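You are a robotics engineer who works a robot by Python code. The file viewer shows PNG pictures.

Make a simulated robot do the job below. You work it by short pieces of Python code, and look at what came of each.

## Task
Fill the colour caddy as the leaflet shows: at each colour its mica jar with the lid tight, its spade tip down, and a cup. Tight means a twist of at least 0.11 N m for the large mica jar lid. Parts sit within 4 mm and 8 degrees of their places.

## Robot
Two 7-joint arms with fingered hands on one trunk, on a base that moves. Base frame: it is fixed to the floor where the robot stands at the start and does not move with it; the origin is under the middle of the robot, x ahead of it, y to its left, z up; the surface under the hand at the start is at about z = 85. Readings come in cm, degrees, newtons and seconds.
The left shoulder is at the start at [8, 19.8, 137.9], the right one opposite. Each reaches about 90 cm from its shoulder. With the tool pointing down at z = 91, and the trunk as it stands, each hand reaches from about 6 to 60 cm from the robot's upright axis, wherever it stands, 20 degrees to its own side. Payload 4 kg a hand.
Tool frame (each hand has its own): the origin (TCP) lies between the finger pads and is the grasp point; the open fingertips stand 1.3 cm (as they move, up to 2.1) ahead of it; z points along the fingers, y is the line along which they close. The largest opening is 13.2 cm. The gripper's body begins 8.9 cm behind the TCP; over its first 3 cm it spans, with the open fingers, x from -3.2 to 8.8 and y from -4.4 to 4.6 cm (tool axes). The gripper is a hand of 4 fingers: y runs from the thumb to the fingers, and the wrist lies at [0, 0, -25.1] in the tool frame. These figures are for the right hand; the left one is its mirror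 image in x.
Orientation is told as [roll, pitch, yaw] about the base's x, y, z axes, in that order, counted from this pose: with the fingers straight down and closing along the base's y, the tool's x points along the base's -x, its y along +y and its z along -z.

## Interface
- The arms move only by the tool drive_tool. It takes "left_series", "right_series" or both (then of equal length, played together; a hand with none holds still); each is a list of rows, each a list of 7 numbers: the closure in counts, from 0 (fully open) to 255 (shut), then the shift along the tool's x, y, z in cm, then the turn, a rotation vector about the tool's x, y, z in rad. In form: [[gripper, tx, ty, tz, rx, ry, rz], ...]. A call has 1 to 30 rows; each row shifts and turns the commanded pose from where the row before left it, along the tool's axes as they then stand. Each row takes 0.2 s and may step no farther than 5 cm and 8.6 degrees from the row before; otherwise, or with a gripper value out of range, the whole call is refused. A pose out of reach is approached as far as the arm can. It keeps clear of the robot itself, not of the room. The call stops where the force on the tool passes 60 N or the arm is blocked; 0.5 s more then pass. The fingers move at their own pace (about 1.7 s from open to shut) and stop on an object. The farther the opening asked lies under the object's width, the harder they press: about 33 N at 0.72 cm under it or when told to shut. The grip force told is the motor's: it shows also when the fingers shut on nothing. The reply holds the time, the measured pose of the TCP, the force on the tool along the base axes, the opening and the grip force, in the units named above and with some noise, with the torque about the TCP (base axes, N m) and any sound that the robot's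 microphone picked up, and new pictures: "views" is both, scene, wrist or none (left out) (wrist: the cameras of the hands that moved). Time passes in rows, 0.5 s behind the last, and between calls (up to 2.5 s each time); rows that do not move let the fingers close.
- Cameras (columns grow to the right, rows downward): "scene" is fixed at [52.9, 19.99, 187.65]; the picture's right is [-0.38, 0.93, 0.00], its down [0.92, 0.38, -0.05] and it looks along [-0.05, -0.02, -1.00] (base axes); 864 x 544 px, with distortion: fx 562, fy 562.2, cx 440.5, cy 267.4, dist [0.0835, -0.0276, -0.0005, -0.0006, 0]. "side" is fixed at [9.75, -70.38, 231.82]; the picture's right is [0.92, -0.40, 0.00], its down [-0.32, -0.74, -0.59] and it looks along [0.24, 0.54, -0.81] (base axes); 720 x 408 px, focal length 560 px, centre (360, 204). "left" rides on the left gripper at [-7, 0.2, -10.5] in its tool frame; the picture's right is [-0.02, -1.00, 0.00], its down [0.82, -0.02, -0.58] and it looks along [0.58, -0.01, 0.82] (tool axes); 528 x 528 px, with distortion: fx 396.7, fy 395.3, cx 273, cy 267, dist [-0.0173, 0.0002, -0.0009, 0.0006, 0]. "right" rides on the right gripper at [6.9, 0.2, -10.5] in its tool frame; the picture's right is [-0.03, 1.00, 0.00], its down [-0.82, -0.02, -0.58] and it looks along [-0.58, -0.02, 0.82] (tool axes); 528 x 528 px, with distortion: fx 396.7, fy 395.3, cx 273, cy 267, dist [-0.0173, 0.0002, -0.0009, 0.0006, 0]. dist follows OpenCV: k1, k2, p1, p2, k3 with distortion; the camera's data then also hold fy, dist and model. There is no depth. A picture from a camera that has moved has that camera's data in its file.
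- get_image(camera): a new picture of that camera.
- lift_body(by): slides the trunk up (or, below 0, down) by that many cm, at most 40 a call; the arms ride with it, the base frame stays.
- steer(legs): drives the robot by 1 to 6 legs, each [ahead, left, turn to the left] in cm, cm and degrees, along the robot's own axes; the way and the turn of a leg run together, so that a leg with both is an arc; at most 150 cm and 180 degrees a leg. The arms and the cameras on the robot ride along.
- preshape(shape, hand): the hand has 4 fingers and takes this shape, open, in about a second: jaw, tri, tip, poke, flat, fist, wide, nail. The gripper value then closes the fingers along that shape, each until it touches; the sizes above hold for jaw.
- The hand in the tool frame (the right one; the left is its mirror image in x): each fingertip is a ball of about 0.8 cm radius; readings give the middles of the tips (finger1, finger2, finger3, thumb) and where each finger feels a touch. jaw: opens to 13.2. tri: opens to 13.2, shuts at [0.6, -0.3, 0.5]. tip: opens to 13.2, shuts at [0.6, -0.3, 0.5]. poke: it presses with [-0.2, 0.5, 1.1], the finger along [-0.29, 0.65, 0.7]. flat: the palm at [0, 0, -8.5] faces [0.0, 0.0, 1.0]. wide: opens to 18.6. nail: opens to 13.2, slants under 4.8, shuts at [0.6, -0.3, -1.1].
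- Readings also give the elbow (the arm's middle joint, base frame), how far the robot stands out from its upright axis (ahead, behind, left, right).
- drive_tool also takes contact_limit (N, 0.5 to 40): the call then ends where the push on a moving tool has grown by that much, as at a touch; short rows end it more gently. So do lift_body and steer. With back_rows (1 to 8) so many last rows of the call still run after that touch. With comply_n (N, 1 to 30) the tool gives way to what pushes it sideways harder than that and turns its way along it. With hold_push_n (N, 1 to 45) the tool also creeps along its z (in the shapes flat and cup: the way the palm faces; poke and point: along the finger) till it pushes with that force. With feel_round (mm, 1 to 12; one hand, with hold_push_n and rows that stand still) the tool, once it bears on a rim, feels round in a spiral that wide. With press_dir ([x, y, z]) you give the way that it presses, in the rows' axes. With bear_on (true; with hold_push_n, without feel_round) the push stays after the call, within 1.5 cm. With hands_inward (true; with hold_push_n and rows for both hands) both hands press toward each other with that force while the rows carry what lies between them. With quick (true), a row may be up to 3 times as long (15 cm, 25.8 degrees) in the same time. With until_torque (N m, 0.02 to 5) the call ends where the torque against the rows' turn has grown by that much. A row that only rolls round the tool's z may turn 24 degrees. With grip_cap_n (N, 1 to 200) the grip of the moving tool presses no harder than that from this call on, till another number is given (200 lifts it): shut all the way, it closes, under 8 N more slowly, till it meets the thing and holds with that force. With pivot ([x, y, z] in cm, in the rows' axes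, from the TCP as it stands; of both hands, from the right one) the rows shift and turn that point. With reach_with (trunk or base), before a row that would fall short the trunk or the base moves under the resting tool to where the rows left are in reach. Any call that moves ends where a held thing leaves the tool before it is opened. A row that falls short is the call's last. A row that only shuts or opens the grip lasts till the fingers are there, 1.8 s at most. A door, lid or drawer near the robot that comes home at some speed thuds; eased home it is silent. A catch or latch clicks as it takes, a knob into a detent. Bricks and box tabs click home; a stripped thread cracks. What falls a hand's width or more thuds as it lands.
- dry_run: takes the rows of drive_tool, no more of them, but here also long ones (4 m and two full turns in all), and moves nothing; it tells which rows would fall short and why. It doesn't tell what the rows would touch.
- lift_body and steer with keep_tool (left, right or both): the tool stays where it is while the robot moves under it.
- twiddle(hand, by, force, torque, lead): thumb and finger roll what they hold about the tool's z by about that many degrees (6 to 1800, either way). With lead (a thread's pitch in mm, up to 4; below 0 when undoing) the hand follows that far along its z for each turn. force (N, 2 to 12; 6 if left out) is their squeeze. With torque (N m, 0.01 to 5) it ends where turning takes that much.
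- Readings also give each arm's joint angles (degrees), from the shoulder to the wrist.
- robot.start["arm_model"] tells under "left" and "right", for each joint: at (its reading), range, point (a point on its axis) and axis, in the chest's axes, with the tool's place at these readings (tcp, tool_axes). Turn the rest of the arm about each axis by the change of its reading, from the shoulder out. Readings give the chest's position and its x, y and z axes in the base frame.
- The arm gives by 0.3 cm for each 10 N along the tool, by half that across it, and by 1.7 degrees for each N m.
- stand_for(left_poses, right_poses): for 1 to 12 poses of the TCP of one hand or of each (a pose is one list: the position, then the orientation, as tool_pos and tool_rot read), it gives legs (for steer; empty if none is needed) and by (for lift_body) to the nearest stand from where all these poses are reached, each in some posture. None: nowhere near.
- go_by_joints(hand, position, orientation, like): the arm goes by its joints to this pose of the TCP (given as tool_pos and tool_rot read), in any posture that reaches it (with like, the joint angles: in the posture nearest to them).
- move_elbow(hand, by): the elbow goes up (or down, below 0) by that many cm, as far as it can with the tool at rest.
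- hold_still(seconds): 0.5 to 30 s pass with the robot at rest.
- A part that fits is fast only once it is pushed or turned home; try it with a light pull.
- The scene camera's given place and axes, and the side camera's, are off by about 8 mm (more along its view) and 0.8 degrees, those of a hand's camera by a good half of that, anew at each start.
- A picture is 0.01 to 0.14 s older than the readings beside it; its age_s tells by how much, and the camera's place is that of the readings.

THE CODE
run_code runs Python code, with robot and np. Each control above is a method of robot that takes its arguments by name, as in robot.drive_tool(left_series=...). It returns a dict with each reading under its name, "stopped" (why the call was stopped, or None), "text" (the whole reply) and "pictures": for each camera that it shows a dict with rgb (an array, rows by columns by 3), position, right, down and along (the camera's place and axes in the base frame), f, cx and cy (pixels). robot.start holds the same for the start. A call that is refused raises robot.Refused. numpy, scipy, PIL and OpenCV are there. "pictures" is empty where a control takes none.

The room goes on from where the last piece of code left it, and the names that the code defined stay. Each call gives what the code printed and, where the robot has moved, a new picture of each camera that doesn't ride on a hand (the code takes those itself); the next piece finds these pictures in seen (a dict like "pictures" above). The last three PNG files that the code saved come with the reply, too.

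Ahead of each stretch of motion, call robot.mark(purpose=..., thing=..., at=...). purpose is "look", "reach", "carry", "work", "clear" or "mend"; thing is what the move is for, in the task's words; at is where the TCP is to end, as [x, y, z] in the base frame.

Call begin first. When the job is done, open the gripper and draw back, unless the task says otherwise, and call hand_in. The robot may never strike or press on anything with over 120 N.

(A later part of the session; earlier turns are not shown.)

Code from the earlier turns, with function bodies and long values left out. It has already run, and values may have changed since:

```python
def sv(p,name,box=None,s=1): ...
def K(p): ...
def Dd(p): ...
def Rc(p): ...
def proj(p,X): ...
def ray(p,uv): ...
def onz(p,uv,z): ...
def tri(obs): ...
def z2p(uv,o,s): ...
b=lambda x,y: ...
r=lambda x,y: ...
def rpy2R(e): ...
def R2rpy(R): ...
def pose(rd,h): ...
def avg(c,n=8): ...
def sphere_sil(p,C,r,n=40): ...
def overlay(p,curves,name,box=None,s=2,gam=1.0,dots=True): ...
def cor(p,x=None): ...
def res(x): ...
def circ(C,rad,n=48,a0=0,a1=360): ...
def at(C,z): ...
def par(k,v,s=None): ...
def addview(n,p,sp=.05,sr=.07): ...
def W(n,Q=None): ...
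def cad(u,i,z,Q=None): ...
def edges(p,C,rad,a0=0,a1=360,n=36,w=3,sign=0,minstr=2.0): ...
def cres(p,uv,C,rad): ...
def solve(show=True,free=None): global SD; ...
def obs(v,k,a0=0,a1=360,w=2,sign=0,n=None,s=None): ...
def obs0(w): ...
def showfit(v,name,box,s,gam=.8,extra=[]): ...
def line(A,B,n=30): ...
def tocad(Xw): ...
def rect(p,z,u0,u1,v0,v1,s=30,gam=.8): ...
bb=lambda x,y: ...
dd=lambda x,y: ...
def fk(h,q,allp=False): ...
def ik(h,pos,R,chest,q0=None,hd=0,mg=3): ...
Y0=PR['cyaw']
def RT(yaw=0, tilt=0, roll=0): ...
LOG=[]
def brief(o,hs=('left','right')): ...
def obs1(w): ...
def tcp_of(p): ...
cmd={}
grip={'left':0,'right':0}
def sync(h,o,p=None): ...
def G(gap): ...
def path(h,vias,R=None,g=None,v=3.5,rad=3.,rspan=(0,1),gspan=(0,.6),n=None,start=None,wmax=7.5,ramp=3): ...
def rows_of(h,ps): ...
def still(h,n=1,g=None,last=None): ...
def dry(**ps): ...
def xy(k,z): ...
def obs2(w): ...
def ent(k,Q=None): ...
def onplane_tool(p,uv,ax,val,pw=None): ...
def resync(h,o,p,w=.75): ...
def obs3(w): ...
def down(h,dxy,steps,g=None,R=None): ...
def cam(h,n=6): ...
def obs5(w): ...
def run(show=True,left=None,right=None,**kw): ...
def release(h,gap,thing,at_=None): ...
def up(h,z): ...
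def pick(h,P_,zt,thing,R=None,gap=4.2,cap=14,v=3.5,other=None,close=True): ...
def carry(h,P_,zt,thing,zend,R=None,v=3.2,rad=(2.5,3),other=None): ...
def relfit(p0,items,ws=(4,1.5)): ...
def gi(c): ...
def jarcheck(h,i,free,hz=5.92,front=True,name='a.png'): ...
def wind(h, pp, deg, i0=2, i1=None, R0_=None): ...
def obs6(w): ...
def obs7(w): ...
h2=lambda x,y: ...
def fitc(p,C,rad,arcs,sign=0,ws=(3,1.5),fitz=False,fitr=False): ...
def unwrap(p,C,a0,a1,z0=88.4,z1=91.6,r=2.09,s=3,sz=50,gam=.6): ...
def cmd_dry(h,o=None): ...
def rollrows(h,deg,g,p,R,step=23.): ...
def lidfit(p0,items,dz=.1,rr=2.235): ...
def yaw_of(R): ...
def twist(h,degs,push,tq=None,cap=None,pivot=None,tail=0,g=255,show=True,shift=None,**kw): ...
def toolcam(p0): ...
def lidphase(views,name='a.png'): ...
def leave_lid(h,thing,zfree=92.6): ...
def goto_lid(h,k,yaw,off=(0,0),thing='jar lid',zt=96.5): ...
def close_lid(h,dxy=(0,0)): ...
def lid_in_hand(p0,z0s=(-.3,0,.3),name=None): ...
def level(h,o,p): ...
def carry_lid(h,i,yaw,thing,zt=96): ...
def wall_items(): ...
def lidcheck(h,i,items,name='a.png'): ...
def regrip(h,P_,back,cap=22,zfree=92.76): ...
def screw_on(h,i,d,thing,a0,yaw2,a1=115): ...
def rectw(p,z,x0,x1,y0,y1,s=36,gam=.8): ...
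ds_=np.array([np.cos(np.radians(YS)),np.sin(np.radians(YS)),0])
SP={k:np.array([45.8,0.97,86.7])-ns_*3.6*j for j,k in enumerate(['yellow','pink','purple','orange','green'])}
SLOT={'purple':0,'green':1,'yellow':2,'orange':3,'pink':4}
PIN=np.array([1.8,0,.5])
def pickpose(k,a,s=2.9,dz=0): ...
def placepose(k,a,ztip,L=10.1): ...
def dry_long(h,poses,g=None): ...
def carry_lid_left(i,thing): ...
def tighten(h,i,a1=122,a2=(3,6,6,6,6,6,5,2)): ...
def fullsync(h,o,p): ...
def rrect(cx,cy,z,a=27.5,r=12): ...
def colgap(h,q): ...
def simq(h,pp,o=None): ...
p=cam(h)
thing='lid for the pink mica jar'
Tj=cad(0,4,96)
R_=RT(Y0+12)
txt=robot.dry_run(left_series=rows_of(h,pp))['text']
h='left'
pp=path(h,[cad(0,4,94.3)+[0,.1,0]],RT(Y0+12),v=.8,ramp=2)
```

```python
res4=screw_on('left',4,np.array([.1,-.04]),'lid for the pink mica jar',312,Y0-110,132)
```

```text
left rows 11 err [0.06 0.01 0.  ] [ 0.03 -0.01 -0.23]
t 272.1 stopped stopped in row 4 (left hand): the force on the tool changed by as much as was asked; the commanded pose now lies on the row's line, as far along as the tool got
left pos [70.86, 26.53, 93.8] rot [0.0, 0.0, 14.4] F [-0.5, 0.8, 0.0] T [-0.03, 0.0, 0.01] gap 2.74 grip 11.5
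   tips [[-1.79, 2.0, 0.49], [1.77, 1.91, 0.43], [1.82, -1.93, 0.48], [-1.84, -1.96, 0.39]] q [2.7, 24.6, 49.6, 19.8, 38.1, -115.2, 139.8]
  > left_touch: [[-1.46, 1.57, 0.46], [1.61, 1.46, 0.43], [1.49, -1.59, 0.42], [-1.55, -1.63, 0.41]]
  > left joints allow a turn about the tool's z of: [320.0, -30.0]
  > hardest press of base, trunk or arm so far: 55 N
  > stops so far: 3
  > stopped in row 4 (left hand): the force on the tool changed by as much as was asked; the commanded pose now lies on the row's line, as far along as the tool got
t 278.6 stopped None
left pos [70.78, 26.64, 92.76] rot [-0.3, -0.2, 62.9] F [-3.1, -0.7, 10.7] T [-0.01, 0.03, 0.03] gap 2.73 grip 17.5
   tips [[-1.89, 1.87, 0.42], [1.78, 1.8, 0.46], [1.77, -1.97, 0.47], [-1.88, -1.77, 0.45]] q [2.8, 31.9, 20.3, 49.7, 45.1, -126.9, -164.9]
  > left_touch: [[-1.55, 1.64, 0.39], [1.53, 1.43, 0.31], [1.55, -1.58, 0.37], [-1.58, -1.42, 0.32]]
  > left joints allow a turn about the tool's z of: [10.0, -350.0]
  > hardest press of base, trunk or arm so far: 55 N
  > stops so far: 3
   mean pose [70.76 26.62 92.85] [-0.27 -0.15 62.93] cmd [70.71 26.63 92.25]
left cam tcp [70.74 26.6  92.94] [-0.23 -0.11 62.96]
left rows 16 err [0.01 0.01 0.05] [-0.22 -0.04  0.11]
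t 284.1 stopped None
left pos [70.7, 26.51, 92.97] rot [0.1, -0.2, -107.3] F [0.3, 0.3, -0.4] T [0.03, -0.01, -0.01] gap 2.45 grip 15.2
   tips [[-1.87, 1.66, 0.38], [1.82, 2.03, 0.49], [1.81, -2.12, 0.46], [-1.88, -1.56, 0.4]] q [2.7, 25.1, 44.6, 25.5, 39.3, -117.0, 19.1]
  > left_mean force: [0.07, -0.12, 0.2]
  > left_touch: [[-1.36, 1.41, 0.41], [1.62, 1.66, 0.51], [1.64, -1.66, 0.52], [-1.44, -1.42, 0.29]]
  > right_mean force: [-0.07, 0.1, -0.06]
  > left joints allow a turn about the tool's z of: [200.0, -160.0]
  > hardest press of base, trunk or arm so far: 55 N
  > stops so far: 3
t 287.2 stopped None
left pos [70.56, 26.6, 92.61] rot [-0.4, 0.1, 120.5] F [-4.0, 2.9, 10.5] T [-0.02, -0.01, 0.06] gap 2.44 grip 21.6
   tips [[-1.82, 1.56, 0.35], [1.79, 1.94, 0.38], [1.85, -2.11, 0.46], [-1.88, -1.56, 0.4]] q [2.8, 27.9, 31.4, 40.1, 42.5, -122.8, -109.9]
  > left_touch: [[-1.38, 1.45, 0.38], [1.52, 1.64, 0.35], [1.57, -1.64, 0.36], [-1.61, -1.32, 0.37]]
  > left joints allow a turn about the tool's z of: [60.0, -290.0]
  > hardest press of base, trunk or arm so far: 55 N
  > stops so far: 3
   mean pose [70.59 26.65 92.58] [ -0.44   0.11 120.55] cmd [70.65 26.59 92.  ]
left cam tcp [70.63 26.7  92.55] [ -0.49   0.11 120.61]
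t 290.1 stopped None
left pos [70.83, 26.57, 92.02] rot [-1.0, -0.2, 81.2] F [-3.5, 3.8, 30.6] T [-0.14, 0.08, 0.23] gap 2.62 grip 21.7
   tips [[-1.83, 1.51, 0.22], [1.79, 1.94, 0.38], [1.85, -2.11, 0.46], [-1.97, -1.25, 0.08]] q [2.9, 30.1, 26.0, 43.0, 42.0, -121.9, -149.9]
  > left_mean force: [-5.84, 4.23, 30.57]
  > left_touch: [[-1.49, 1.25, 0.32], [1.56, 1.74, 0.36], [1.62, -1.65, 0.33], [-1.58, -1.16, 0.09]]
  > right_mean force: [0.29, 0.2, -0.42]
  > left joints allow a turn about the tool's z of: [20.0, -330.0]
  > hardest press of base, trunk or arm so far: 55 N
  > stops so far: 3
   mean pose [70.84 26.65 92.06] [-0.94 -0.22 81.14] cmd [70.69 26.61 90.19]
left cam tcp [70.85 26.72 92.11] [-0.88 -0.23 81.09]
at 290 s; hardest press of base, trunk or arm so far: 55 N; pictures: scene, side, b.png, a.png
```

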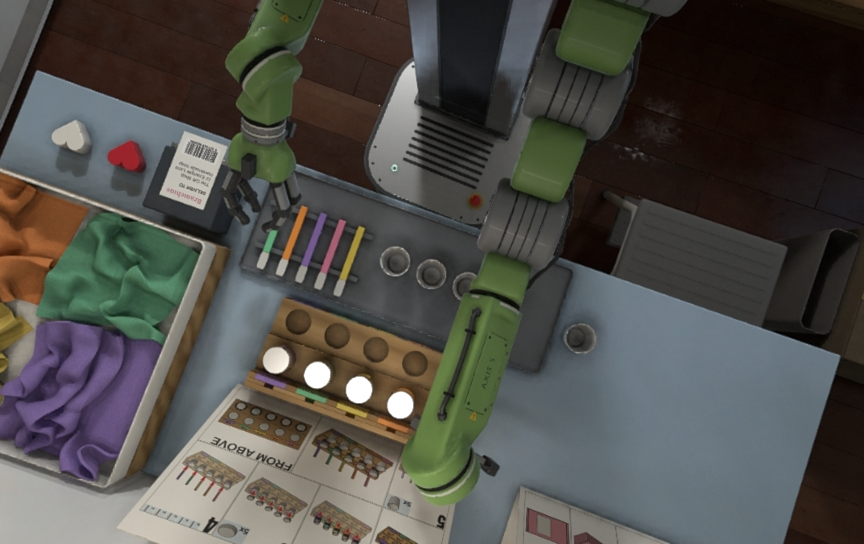

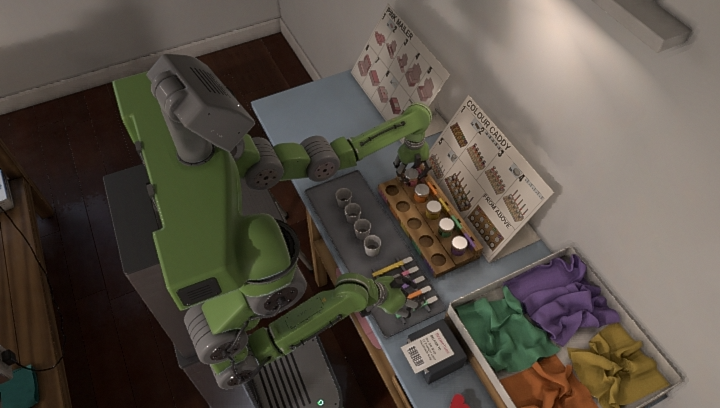

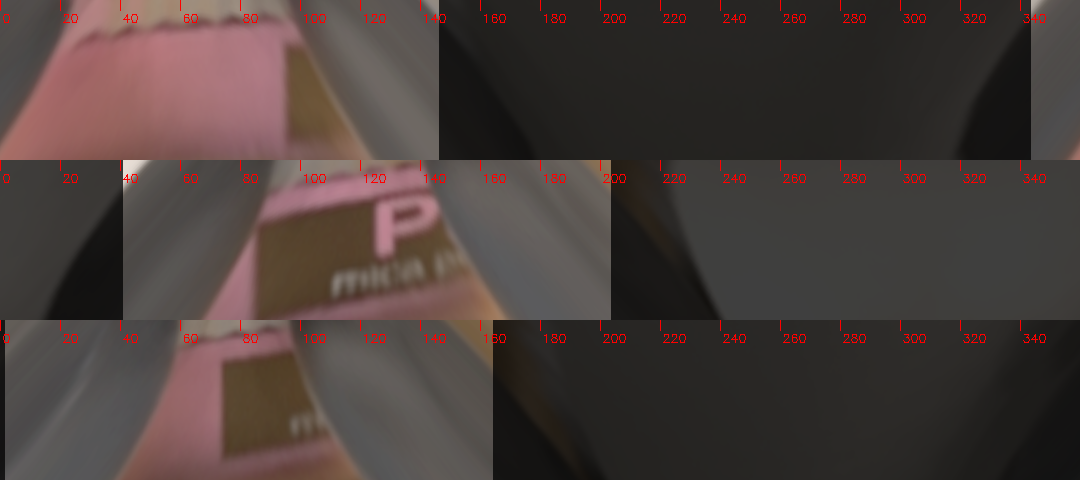

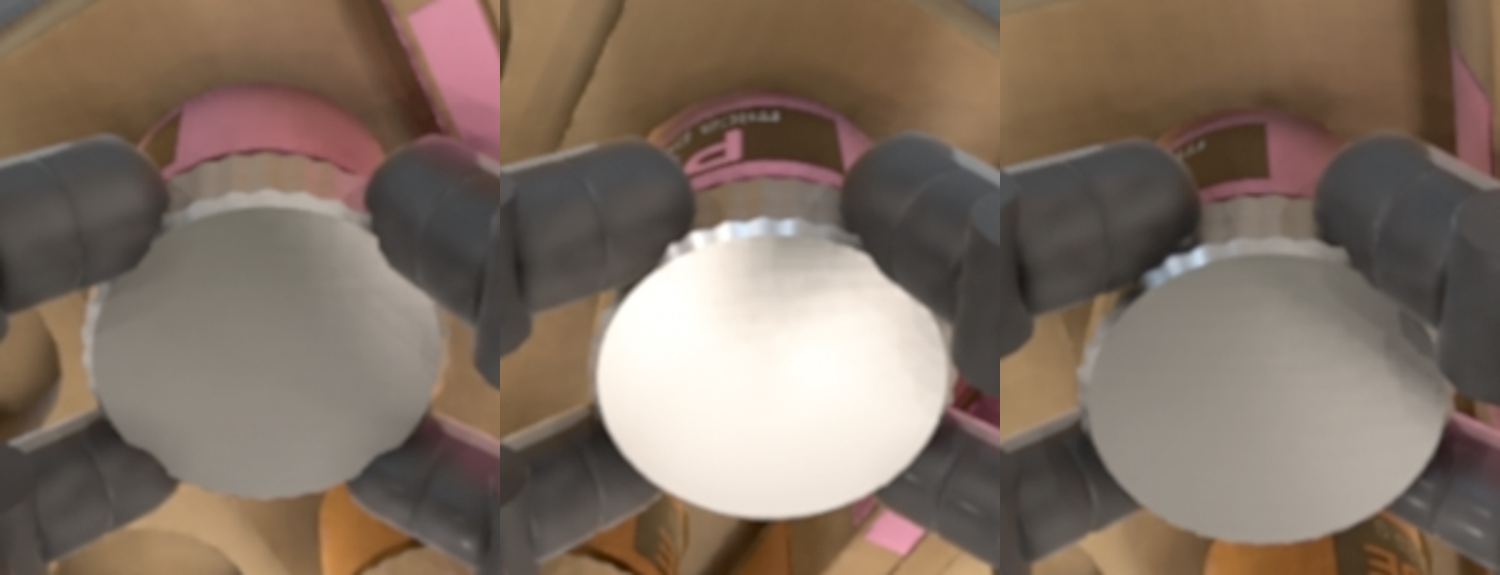

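```python
o=leave_lid('left','lid for the pink mica jar'); print(o['stopped'],o['left_tool_pos'],o['left_finger_gap'])
h='left'
Tp=np.r_[xy('c4',97)[:2]+[1.5,0],97.5]
pp=path(h,[up(h,96.5),Tp],v=3.2,rad=2.5,ramp=4,g=G(5.2)); y0=yaw_of(cmd[h][1])
pp=wind(h,pp,-((Y0+180-y0)%360),3,R0_=RT(y0)); _=simq(h,pp)
txt=robot.dry_run(left_series=rows_of(h,pp))['text']; print(txt)
pr=cam('right'); P=W(pr)
def spade_outline(k):
    e=SP[k]; n_=np.array([-ds_[1],ds_[0],0]); top=np.array([0,0,.2])
    return [line(e+n_*s*.6+top,e+n_*s*.6+ds_*10+top) for s in (-1,1)]+[line(e+n_*.6+top,e-n_*.6+top,5),line(e+ds_*13+n_*.7,e+ds_*13-n_*.7,5)]
print(SP,SLOT,PIN)
overlay(P,sum([spade_outline(k) for k in SP],[]),'a.png',None,2,.7)
```

```text
None [70.73, 26.62, 92.71] 4.72
left end q [  29.  -20.   80.   51.   56. -143.  -60.] max err 0.01 min column gap 6.1 q range [   3.  -20.   29.   43.   45. -145. -148.] [  29.   29.   80.   52.   58. -126.  -60.]
every row is in reach
left fingertips at the last pose, as now bent (base frame): [[49.3, 40.2, 97.0], [52.9, 40.3, 97.0], [52.6, 46.6, 97.0], [49.1, 46.3, 97.0]]
right cam tcp [ 51.25 -13.23  95.07] [ -0.18 -45.38   2.88]
{'yellow': array([45.8 ,  0.97, 86.7 ]), 'pink': array([45.96, -2.63, 86.7 ]), 'purple': array([46.12, -6.22, 86.7 ]), 'orange': array([46.28, -9.82, 86.7 ]), 'green': array([ 46.44, -13.42,  86.7 ])} {'purple': 0, 'green': 1, 'yellow': 2, 'orange': 3, 'pink': 4} [1.8 0.  0.5]
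at 292 s; hardest press of base, trunk or arm so far: 55 N; pictures: scene, side, a.png
```

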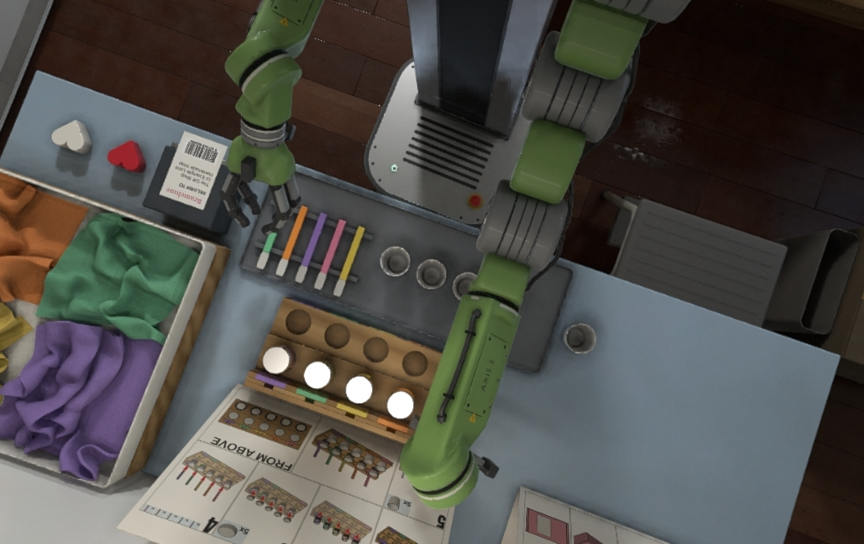

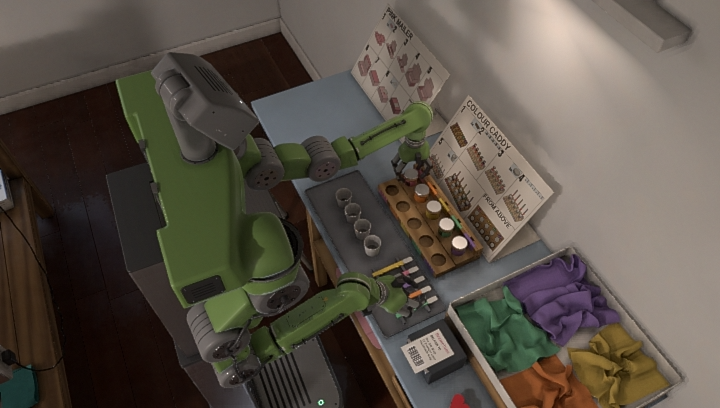

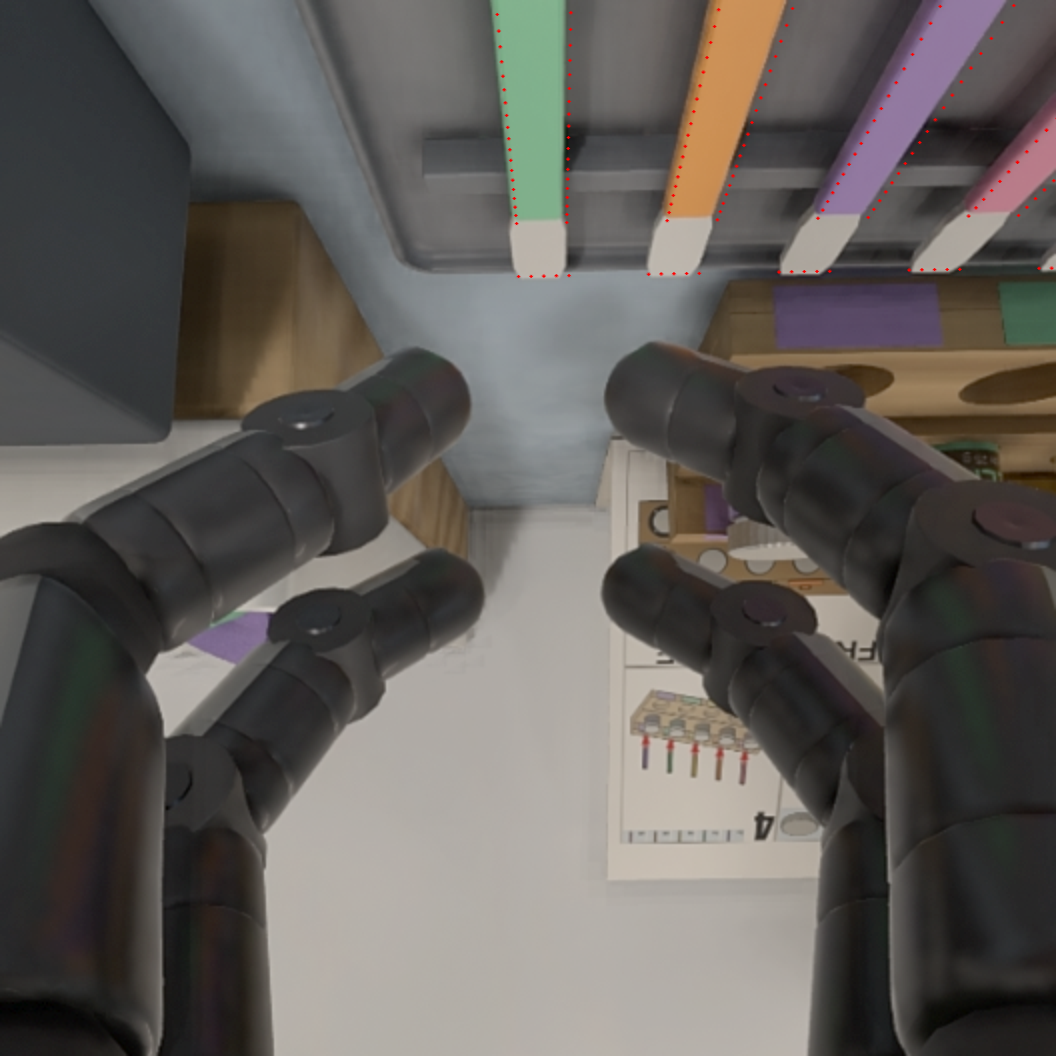

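```python
Pp,Rp=pickpose('green',45); 
ppr=path('right',[Pp+[0,-.15,1.3]],Rp,G(2.0),n=len(pp),ramp=4); _=simq('right',ppr)
txt=robot.dry_run(left_series=rows_of('left',pp),right_series=rows_of('right',ppr))['text']; print(txt)
robot.mark(purpose='reach',thing='green spade',at=list(Pp))
if 'every row' in txt:
    o=run(left=pp,right=ppr); print(colgap('left',o['left_joint angles']),colgap('right',o['right_joint angles']))
    pr=cam('right'); P=W(pr)
    overlay(P,sum([spade_outline(k) for k in SP],[]),'a.png',(100,0,450,350),3,.7)
```

```text
right end q [ -5. -41.  20. 119. 161.  61.  77.] max err 0.01 min column gap 3.9 q range [ -5. -51.  20. 113. 159.  61.  74.] [ -5. -41.  39. 119. 161.  69.  77.]
every row is in reach
left fingertips at the last pose, as now bent (base frame): [[49.3, 40.2, 97.0], [52.9, 40.3, 97.0], [52.6, 46.6, 97.0], [49.1, 46.3, 97.0]]
right fingertips at the last pose, as now bent (base frame): [[49.3, -11.6, 87.9], [51.8, -11.5, 90.5], [51.9, -15.1, 90.5], [49.4, -15.2, 88.0]]
Traceback (most recent call last):
  File "code92", line 6, in <module>
    o=run(left=pp,right=ppr); print(colgap('left',o['left_joint angles']),colgap('right',o['right_joint angles']))
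  File "code21", line 6, in run
    o=robot.drive_tool(**{h+'_series':rows_of(h,p) for h,p in ps.items()},**kw); LOG.append(o)
Refused: row 5 steps farther than a row can; nothing moved
at 292 s; hardest press of base, trunk or arm so far: 55 N; pictures: scene, side
```

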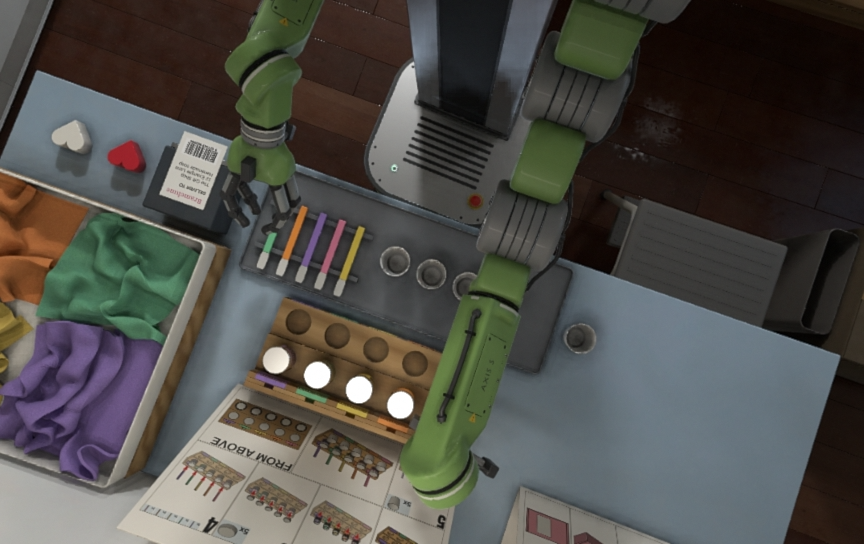

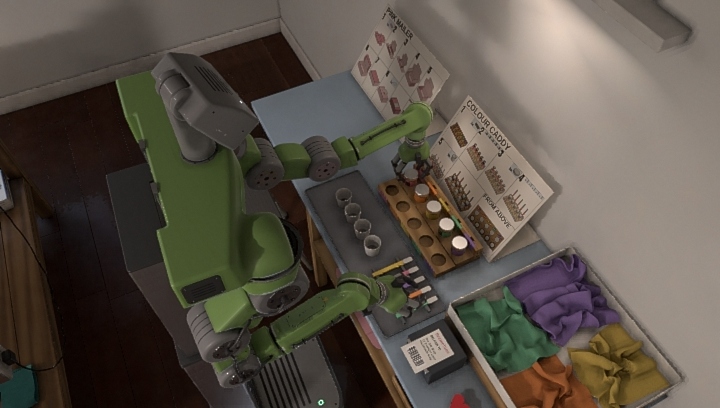

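```python
h='left'
pp=path(h,[up(h,96.5),Tp],n=16,rad=2.5,ramp=4,g=G(5.2)); y0=yaw_of(cmd[h][1])
pp=wind(h,pp,-((Y0+180-y0)%360),3,R0_=RT(y0)); print([round(np.degrees(np.linalg.norm(r[4:])),1) for r in rows_of(h,pp)],np.round([p[1][2] for p in pp],1))
ppr=path('right',[Pp+[0,-.15,1.3]],Rp,G(2.0),n=len(pp),ramp=4)
robot.mark(purpose='reach',thing='green spade',at=list(Pp))
o=run(left=pp,right=ppr); print(colgap('left',o['left_joint angles']),colgap('right',o['right_joint angles']))
pr=cam('right'); P=W(pr)
overlay(P,sum([spade_outline(k) for k in SP],[]),'a.png',(100,0,450,350),3,.7)
```

```text
[np.float64(0.0), np.float64(0.0), np.float64(0.0), np.float64(4.2), np.float64(8.5), np.float64(8.5), np.float64(8.5), np.float64(8.5), np.float64(8.5), np.float64(8.5), np.float64(8.5), np.float64(8.5), np.float64(8.5), np.float64(8.5), np.float64(8.5), np.float64(4.2)] [93.2 94.3 95.8 96.6 96.7 96.8 96.9 96.9 97.  97.1 97.2 97.3 97.4 97.4 97.5 97.5]
left rows 16 err [-0.11  0.11  0.02] [ 0.4  -0.08 -0.09]
right rows 16 err [-0.07  0.03 -0.09] [-0.29  0.09 -0.23]
t 296.5 stopped None
left pos [50.89, 43.52, 97.52] rot [-0.4, 0.1, -177.5] F [0.4, -0.3, -1.0] T [-0.02, -0.01, -0.01] gap 5.19 grip 0.0
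   tips [[-1.76, 3.44, 0.49], [1.77, 3.28, 0.43], [1.8, -3.39, 0.43], [-1.9, -3.35, 0.49]] q [29.0, -20.7, 78.3, 52.5, 55.1, -141.8, -61.4]
right pos [50.19, -13.37, 89.54] rot [-0.4, -44.9, 2.6] F [0.6, -0.1, -1.2] T [-0.02, -0.02, -0.01] gap 2.02 grip 0.1
   tips [[1.8, 1.78, 0.6], [-1.78, 1.82, 0.57], [-1.78, -1.76, 0.5], [1.87, -1.77, 0.46]] q [-5.8, -49.1, 32.6, 110.1, 161.3, 56.8, 79.5]
  > left joints allow a turn about the tool's z of: [130.0, -240.0]
  > right joints allow a turn about the tool's z of: [90.0, -250.0]
  > hardest press of base, trunk or arm so far: 55 N
  > stops so far: 3
6.0 4.1
right cam tcp [ 50.28 -13.34  89.6 ] [ -0.35 -44.89   2.62]
at 297 s; hardest press of base, trunk or arm so far: 55 N; pictures: scene, side, a.png
```

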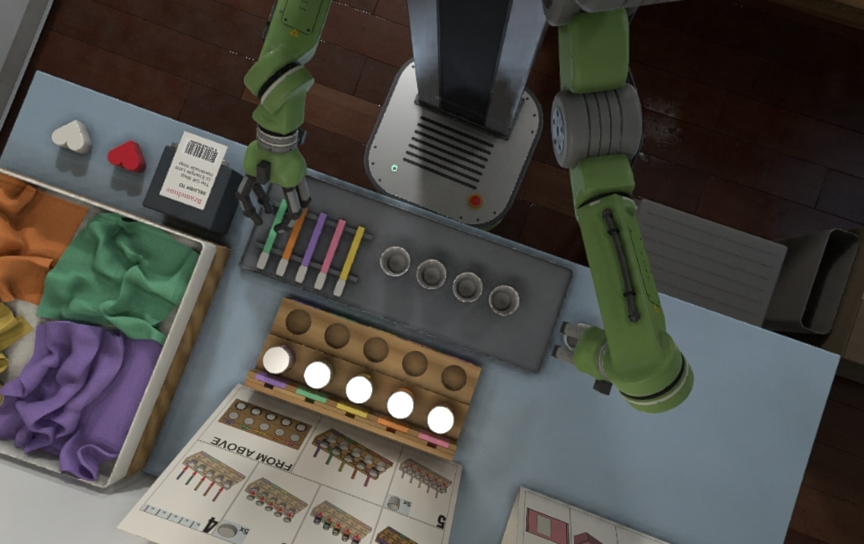

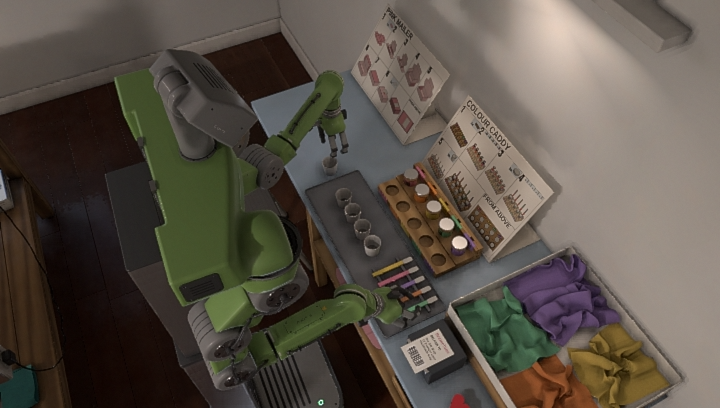

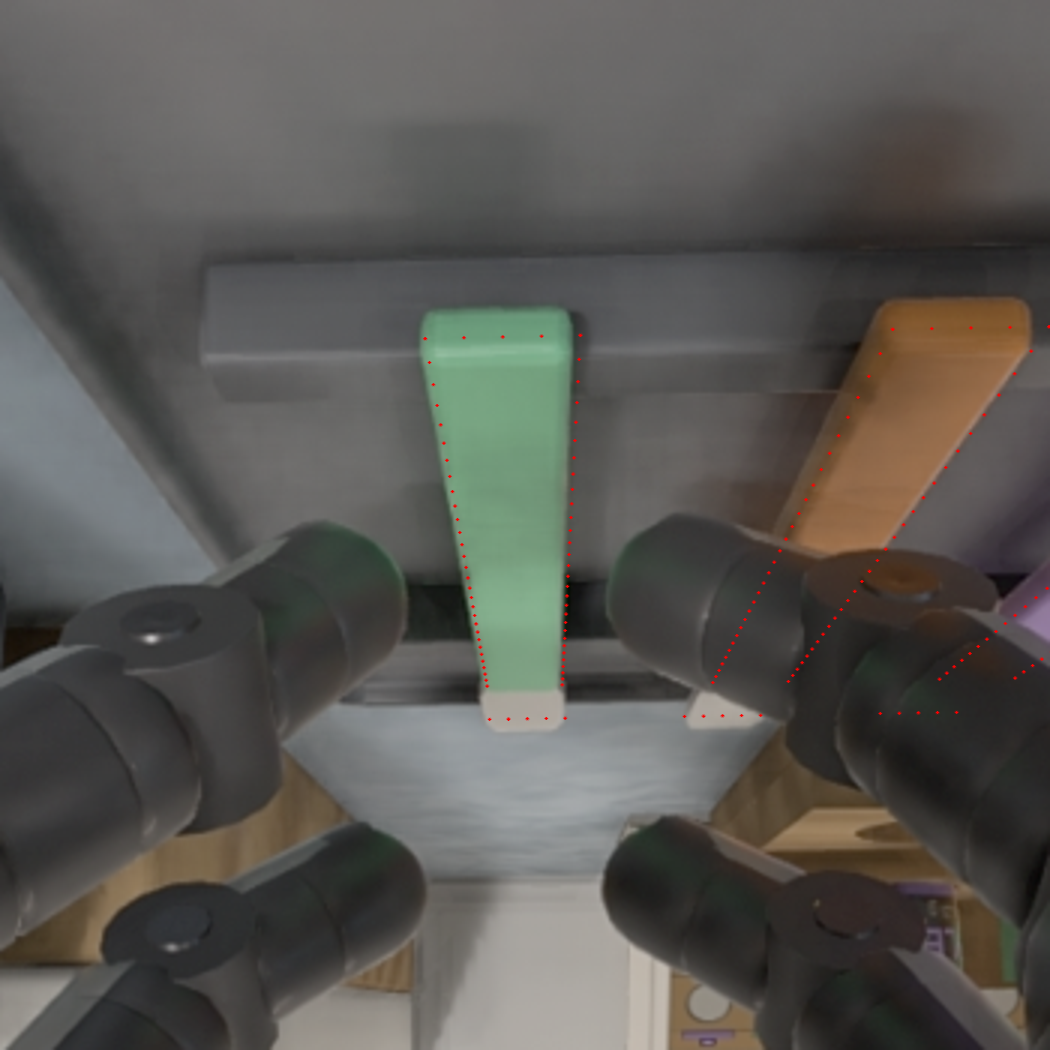

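```python
def px(x,y): return np.array([100+(x+.5)/3-.5,(y+.5)/3-.5])
def rayd(p,uv):
    r=ray(p,np.array(uv)); return np.array(r).reshape(-1)[-3:]
print(P['position'])
def onx(p,uv,x):
    a=onz(p,np.array(uv),80)[0]; c=p['position']; return c+(a-c)*(x-c[0])/(a[0]-c[0])
im=P['rgb'].astype(float)
print('col through rail',np.round(im[80:140,205:225].mean((1,2))).astype(int))
print('col through spade G',np.round(im[98:128,258:274,1].mean(1)).astype(int))
A=onz(P,px(330,260),85.5)[0]; B=onx(P,px(330,357),A[0]); Cc=onz(P,px(330,398),B[2])[0]; print(A,B,Cc)
E0=onz(P,px(497,308),B[2]+.04)[0]; E1=onx(P,px(497,352),E0[0]+.04); print(E0,E1)
overlay(P,[],'a.png',(210,80,330,160),9,.8)
```

```text
[ 38.03 -13.53  92.05]
col through rail [46 44 41 39 37 35 35 43 49 49 51 52 54 54 55 56 57 57 57 57 58 60 60 60 60 60 60 60 59 60 60 60 60 60 59 60 66 79 85 83 79 76 73 72 71 70 70 69 69 69 69 68 68
 69 69 70 70 71 71 71]
col through spade G [ 48  47  47  48  63  86 106 119 121 122 125 127 128 128 128 132 139 151 155 159 152 148 148 144 136 134 134 134 134 134]
[ 47.53 -14.91  85.5 ] [ 47.53 -14.89  86.44] [ 48.23 -14.99  86.44]
[ 46.72 -13.45  86.48] [ 46.76 -13.45  86.84]
at 297 s; hardest press of base, trunk or arm so far: 55 N; pictures: a.png
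```

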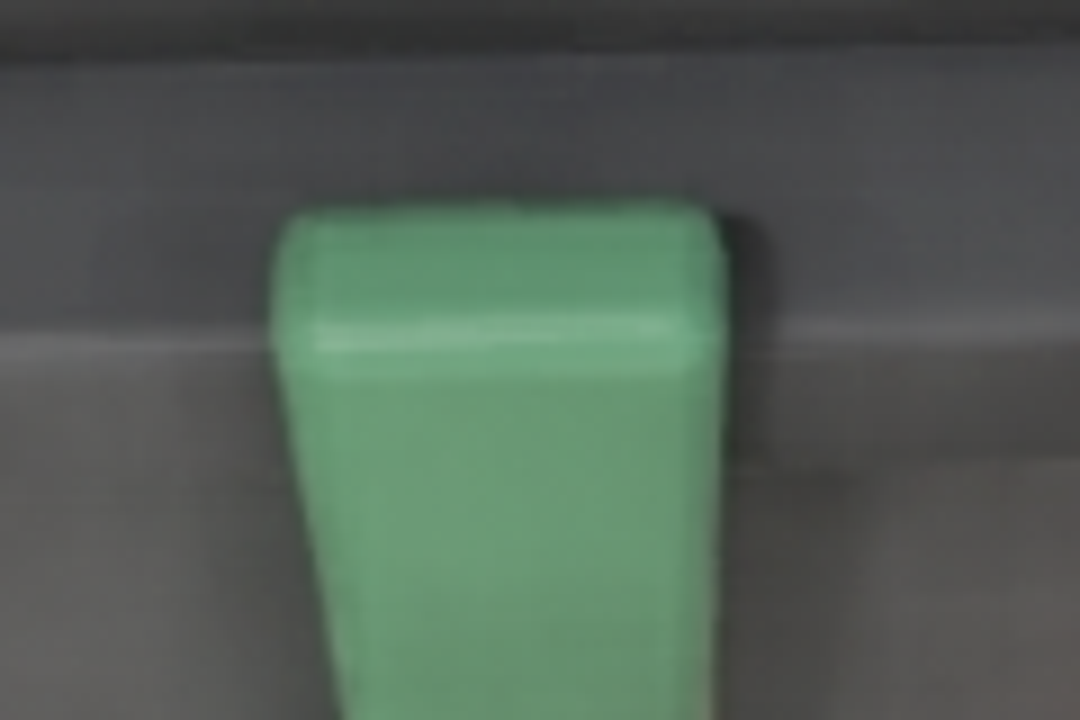

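```python
h='right'
for k in SP: SP[k]=SP[k]+np.array([.2,-.03,0])
Pp,Rp=pickpose('green',45); print(Pp,cmd[h][0])
pp=path(h,[Pp+[0.03,0,.05]],Rp,v=.5,ramp=2); pp+=still(h,1,last=pp[-1])
o=run(right=pp,contact_limit=3)
pr=cam(h); P=W(pr); t,R=tcp_of(pr); print('pin',t+R@PIN, pose(o,h)[0]+R@PIN)
overlay(P,sum([spade_outline(k) for k in SP],[]),'a.png',(150,50,400,300),4,.7)
```

```text
[ 50.46 -13.28  88.33] [ 50.26 -13.4   89.63]
right rows 5 err [ 0.07  0.07 -0.03] [-0.29  0.09 -0.23]
t 297.7 stopped None
right pos [50.56, -13.21, 88.35] rot [-0.4, -44.9, 2.6] F [0.8, -0.8, 0.7] T [0.03, 0.01, 0.0] gap 2.03 grip 0.1
   tips [[1.8, 1.85, 0.46], [-1.78, 1.82, 0.57], [-1.78, -1.76, 0.5], [1.87, -1.77, 0.46]] q [-6.1, -47.6, 31.4, 108.1, 161.5, 54.9, 80.7]
  > right_touch: [[2.3, 3.51, -0.31], -, -, -]
  > right joints allow a turn about the tool's z of: [90.0, -250.0]
  > hardest press of base, trunk or arm so far: 55 N
  > stops so far: 3
right cam tcp [ 50.48 -13.18  88.25] [ -0.3  -44.87   2.57]
pin [ 49.56 -13.23  86.63] [ 49.64 -13.25  86.73]
at 298 s; hardest press of base, trunk or arm so far: 55 N; pictures: scene, side, a.png
```

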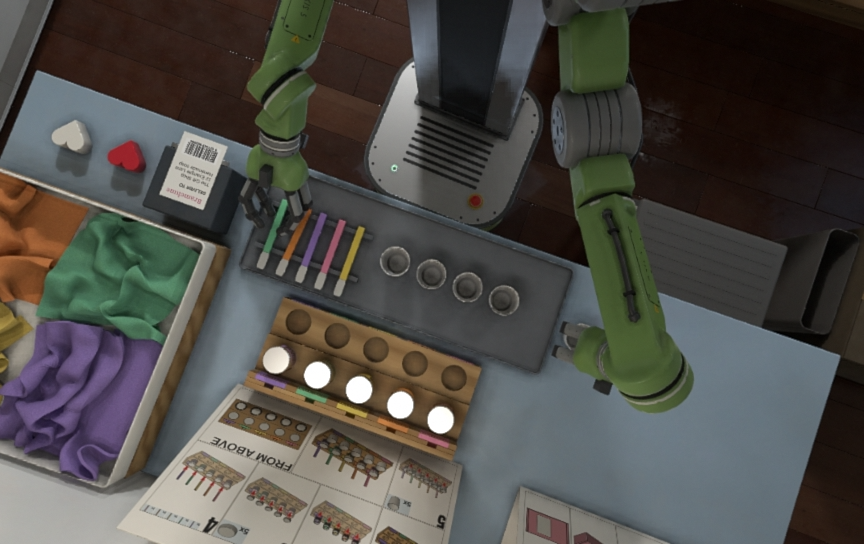

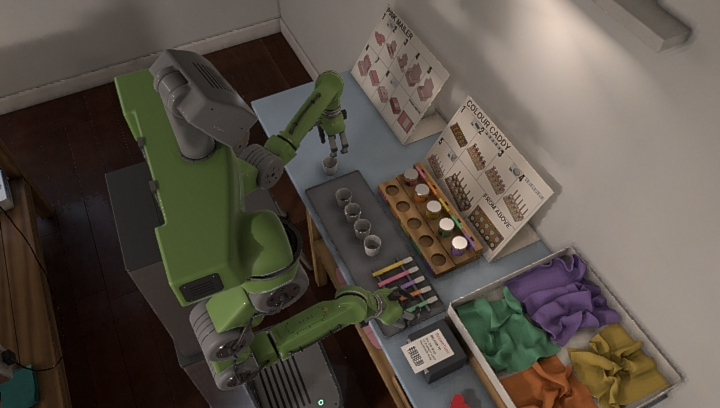

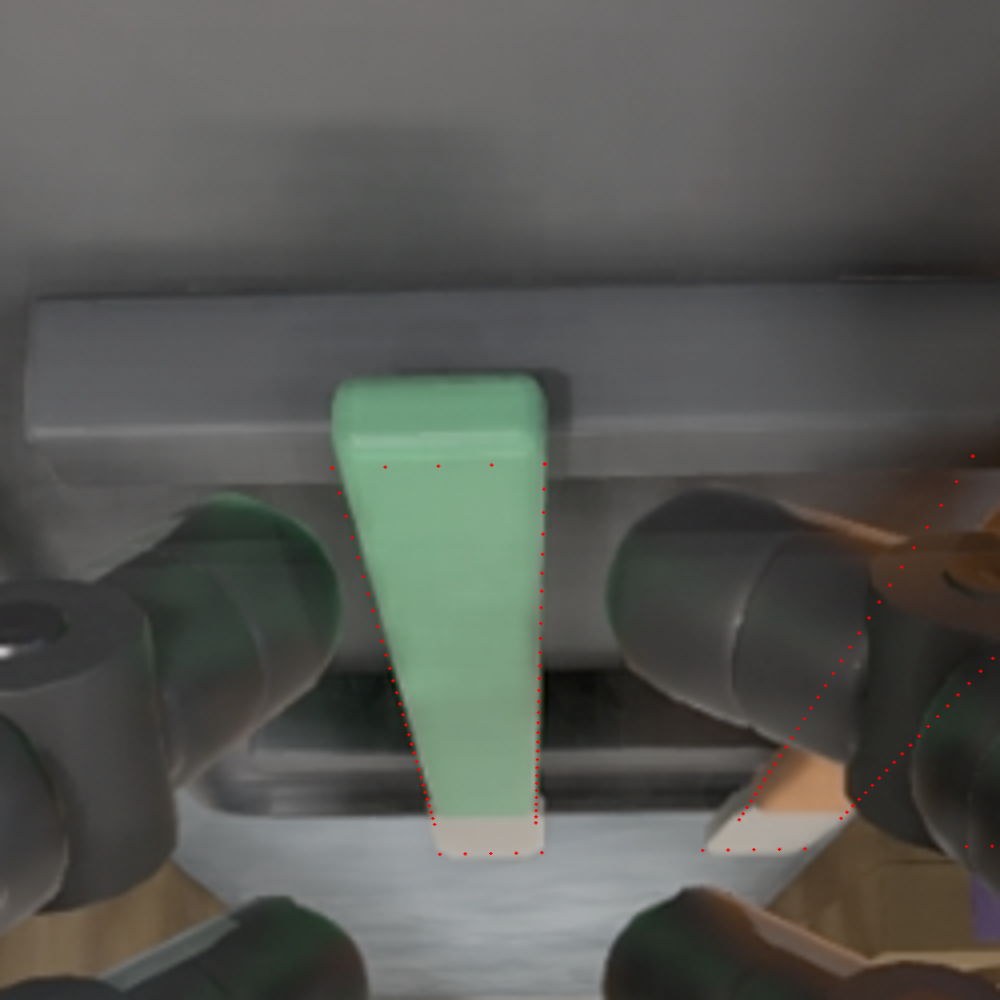

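```python
h='right'
p_,R_=cmd[h]; p_=p_+[0,-.12,.04]
o=run(right=[(grip[h],p_,R_),(255,p_,R_)],grip_cap_n=14)
pr=cam(h); P=W(pr); G0=pr
overlay(P,sum([spade_outline(k) for k in SP],[]),'a.png',(150,50,400,300),4,.7)
```

```text
right rows 2 err [-0.07  0.02 -0.08] [-0.29  0.09 -0.23]
t 299.0 stopped None
right pos [50.42, -13.38, 88.34] rot [-0.4, -44.9, 2.6] F [0.2, -0.5, -1.5] T [0.0, -0.03, 0.0] gap 0.77 grip 2.4
   tips [[1.8, 1.47, 0.51], [-1.71, 0.85, 0.47], [-1.8, -0.8, 0.63], [1.72, -1.32, 0.53]] q [-5.8, -47.7, 31.4, 108.1, 161.8, 54.8, 80.3]
  > right joints allow a turn about the tool's z of: [90.0, -250.0]
  > hardest press of base, trunk or arm so far: 55 N
  > stops so far: 3
right cam tcp [ 50.4 -13.4  88.3] [ -0.48 -44.9    2.62]
at 299 s; hardest press of base, trunk or arm so far: 55 N; pictures: scene, side, a.png
```

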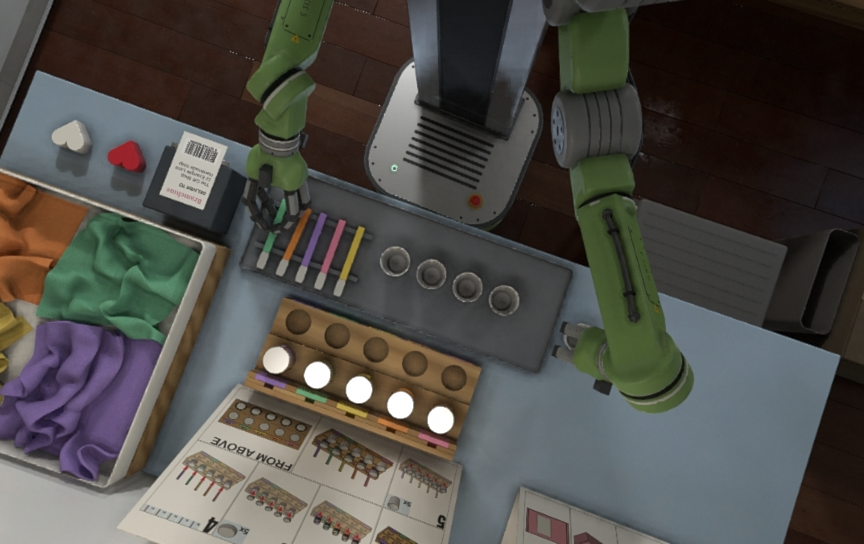

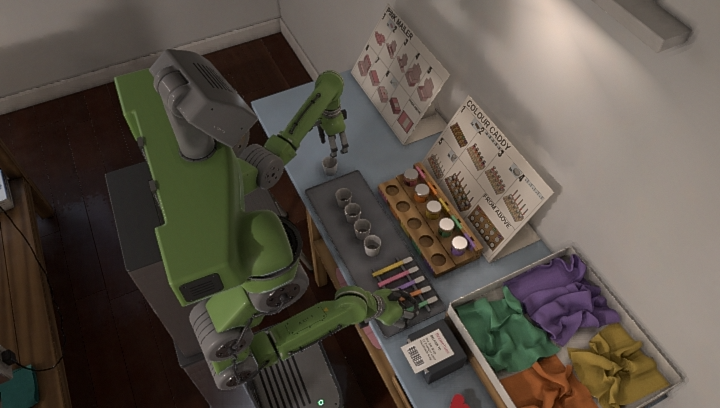

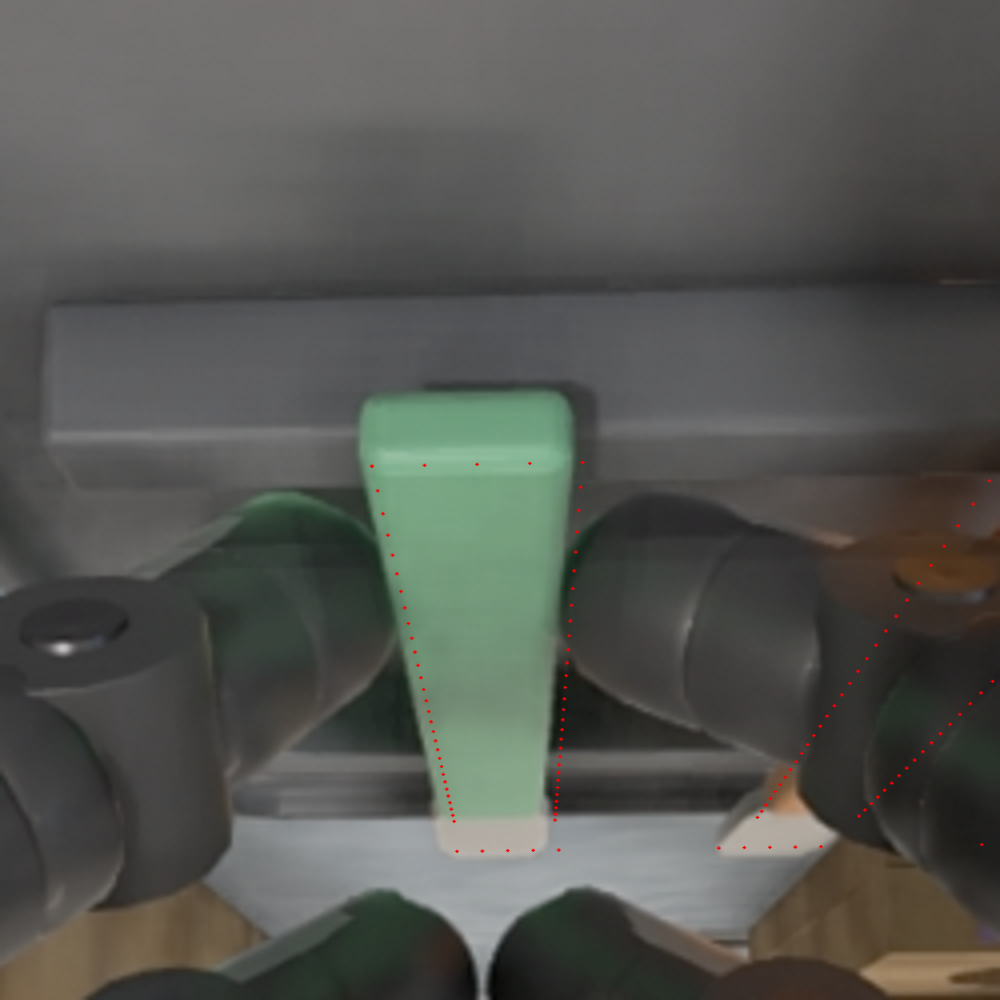

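```python
o=robot.hold_still(seconds=.5); LOG.append(o); brief(o,['right'])
```

```text
t 299.5 stopped None
right pos [50.42, -13.38, 88.34] rot [-0.4, -44.9, 2.6] F [0.0, 0.1, 0.0] T [0.0, 0.0, -0.01] gap 0.63 grip 14.1
   tips [[1.85, 1.1, 0.46], [-1.79, 0.45, 0.39], [-1.85, -0.47, 0.41], [1.86, -1.1, 0.4]] q [-5.8, -47.7, 31.4, 108.1, 161.8, 54.8, 80.3]
  > left_mean force: [0.2, -0.21, 0.13]
  > right_mean force: [-0.02, 0.41, -0.1]
  > right_touch: [[1.75, 0.62, 0.37], -, -, [1.72, -0.57, 0.42]]
  > hardest press of base, trunk or arm so far: 55 N
  > stops so far: 3
at 299 s; hardest press of base, trunk or arm so far: 55 N; pictures: scene, side
```

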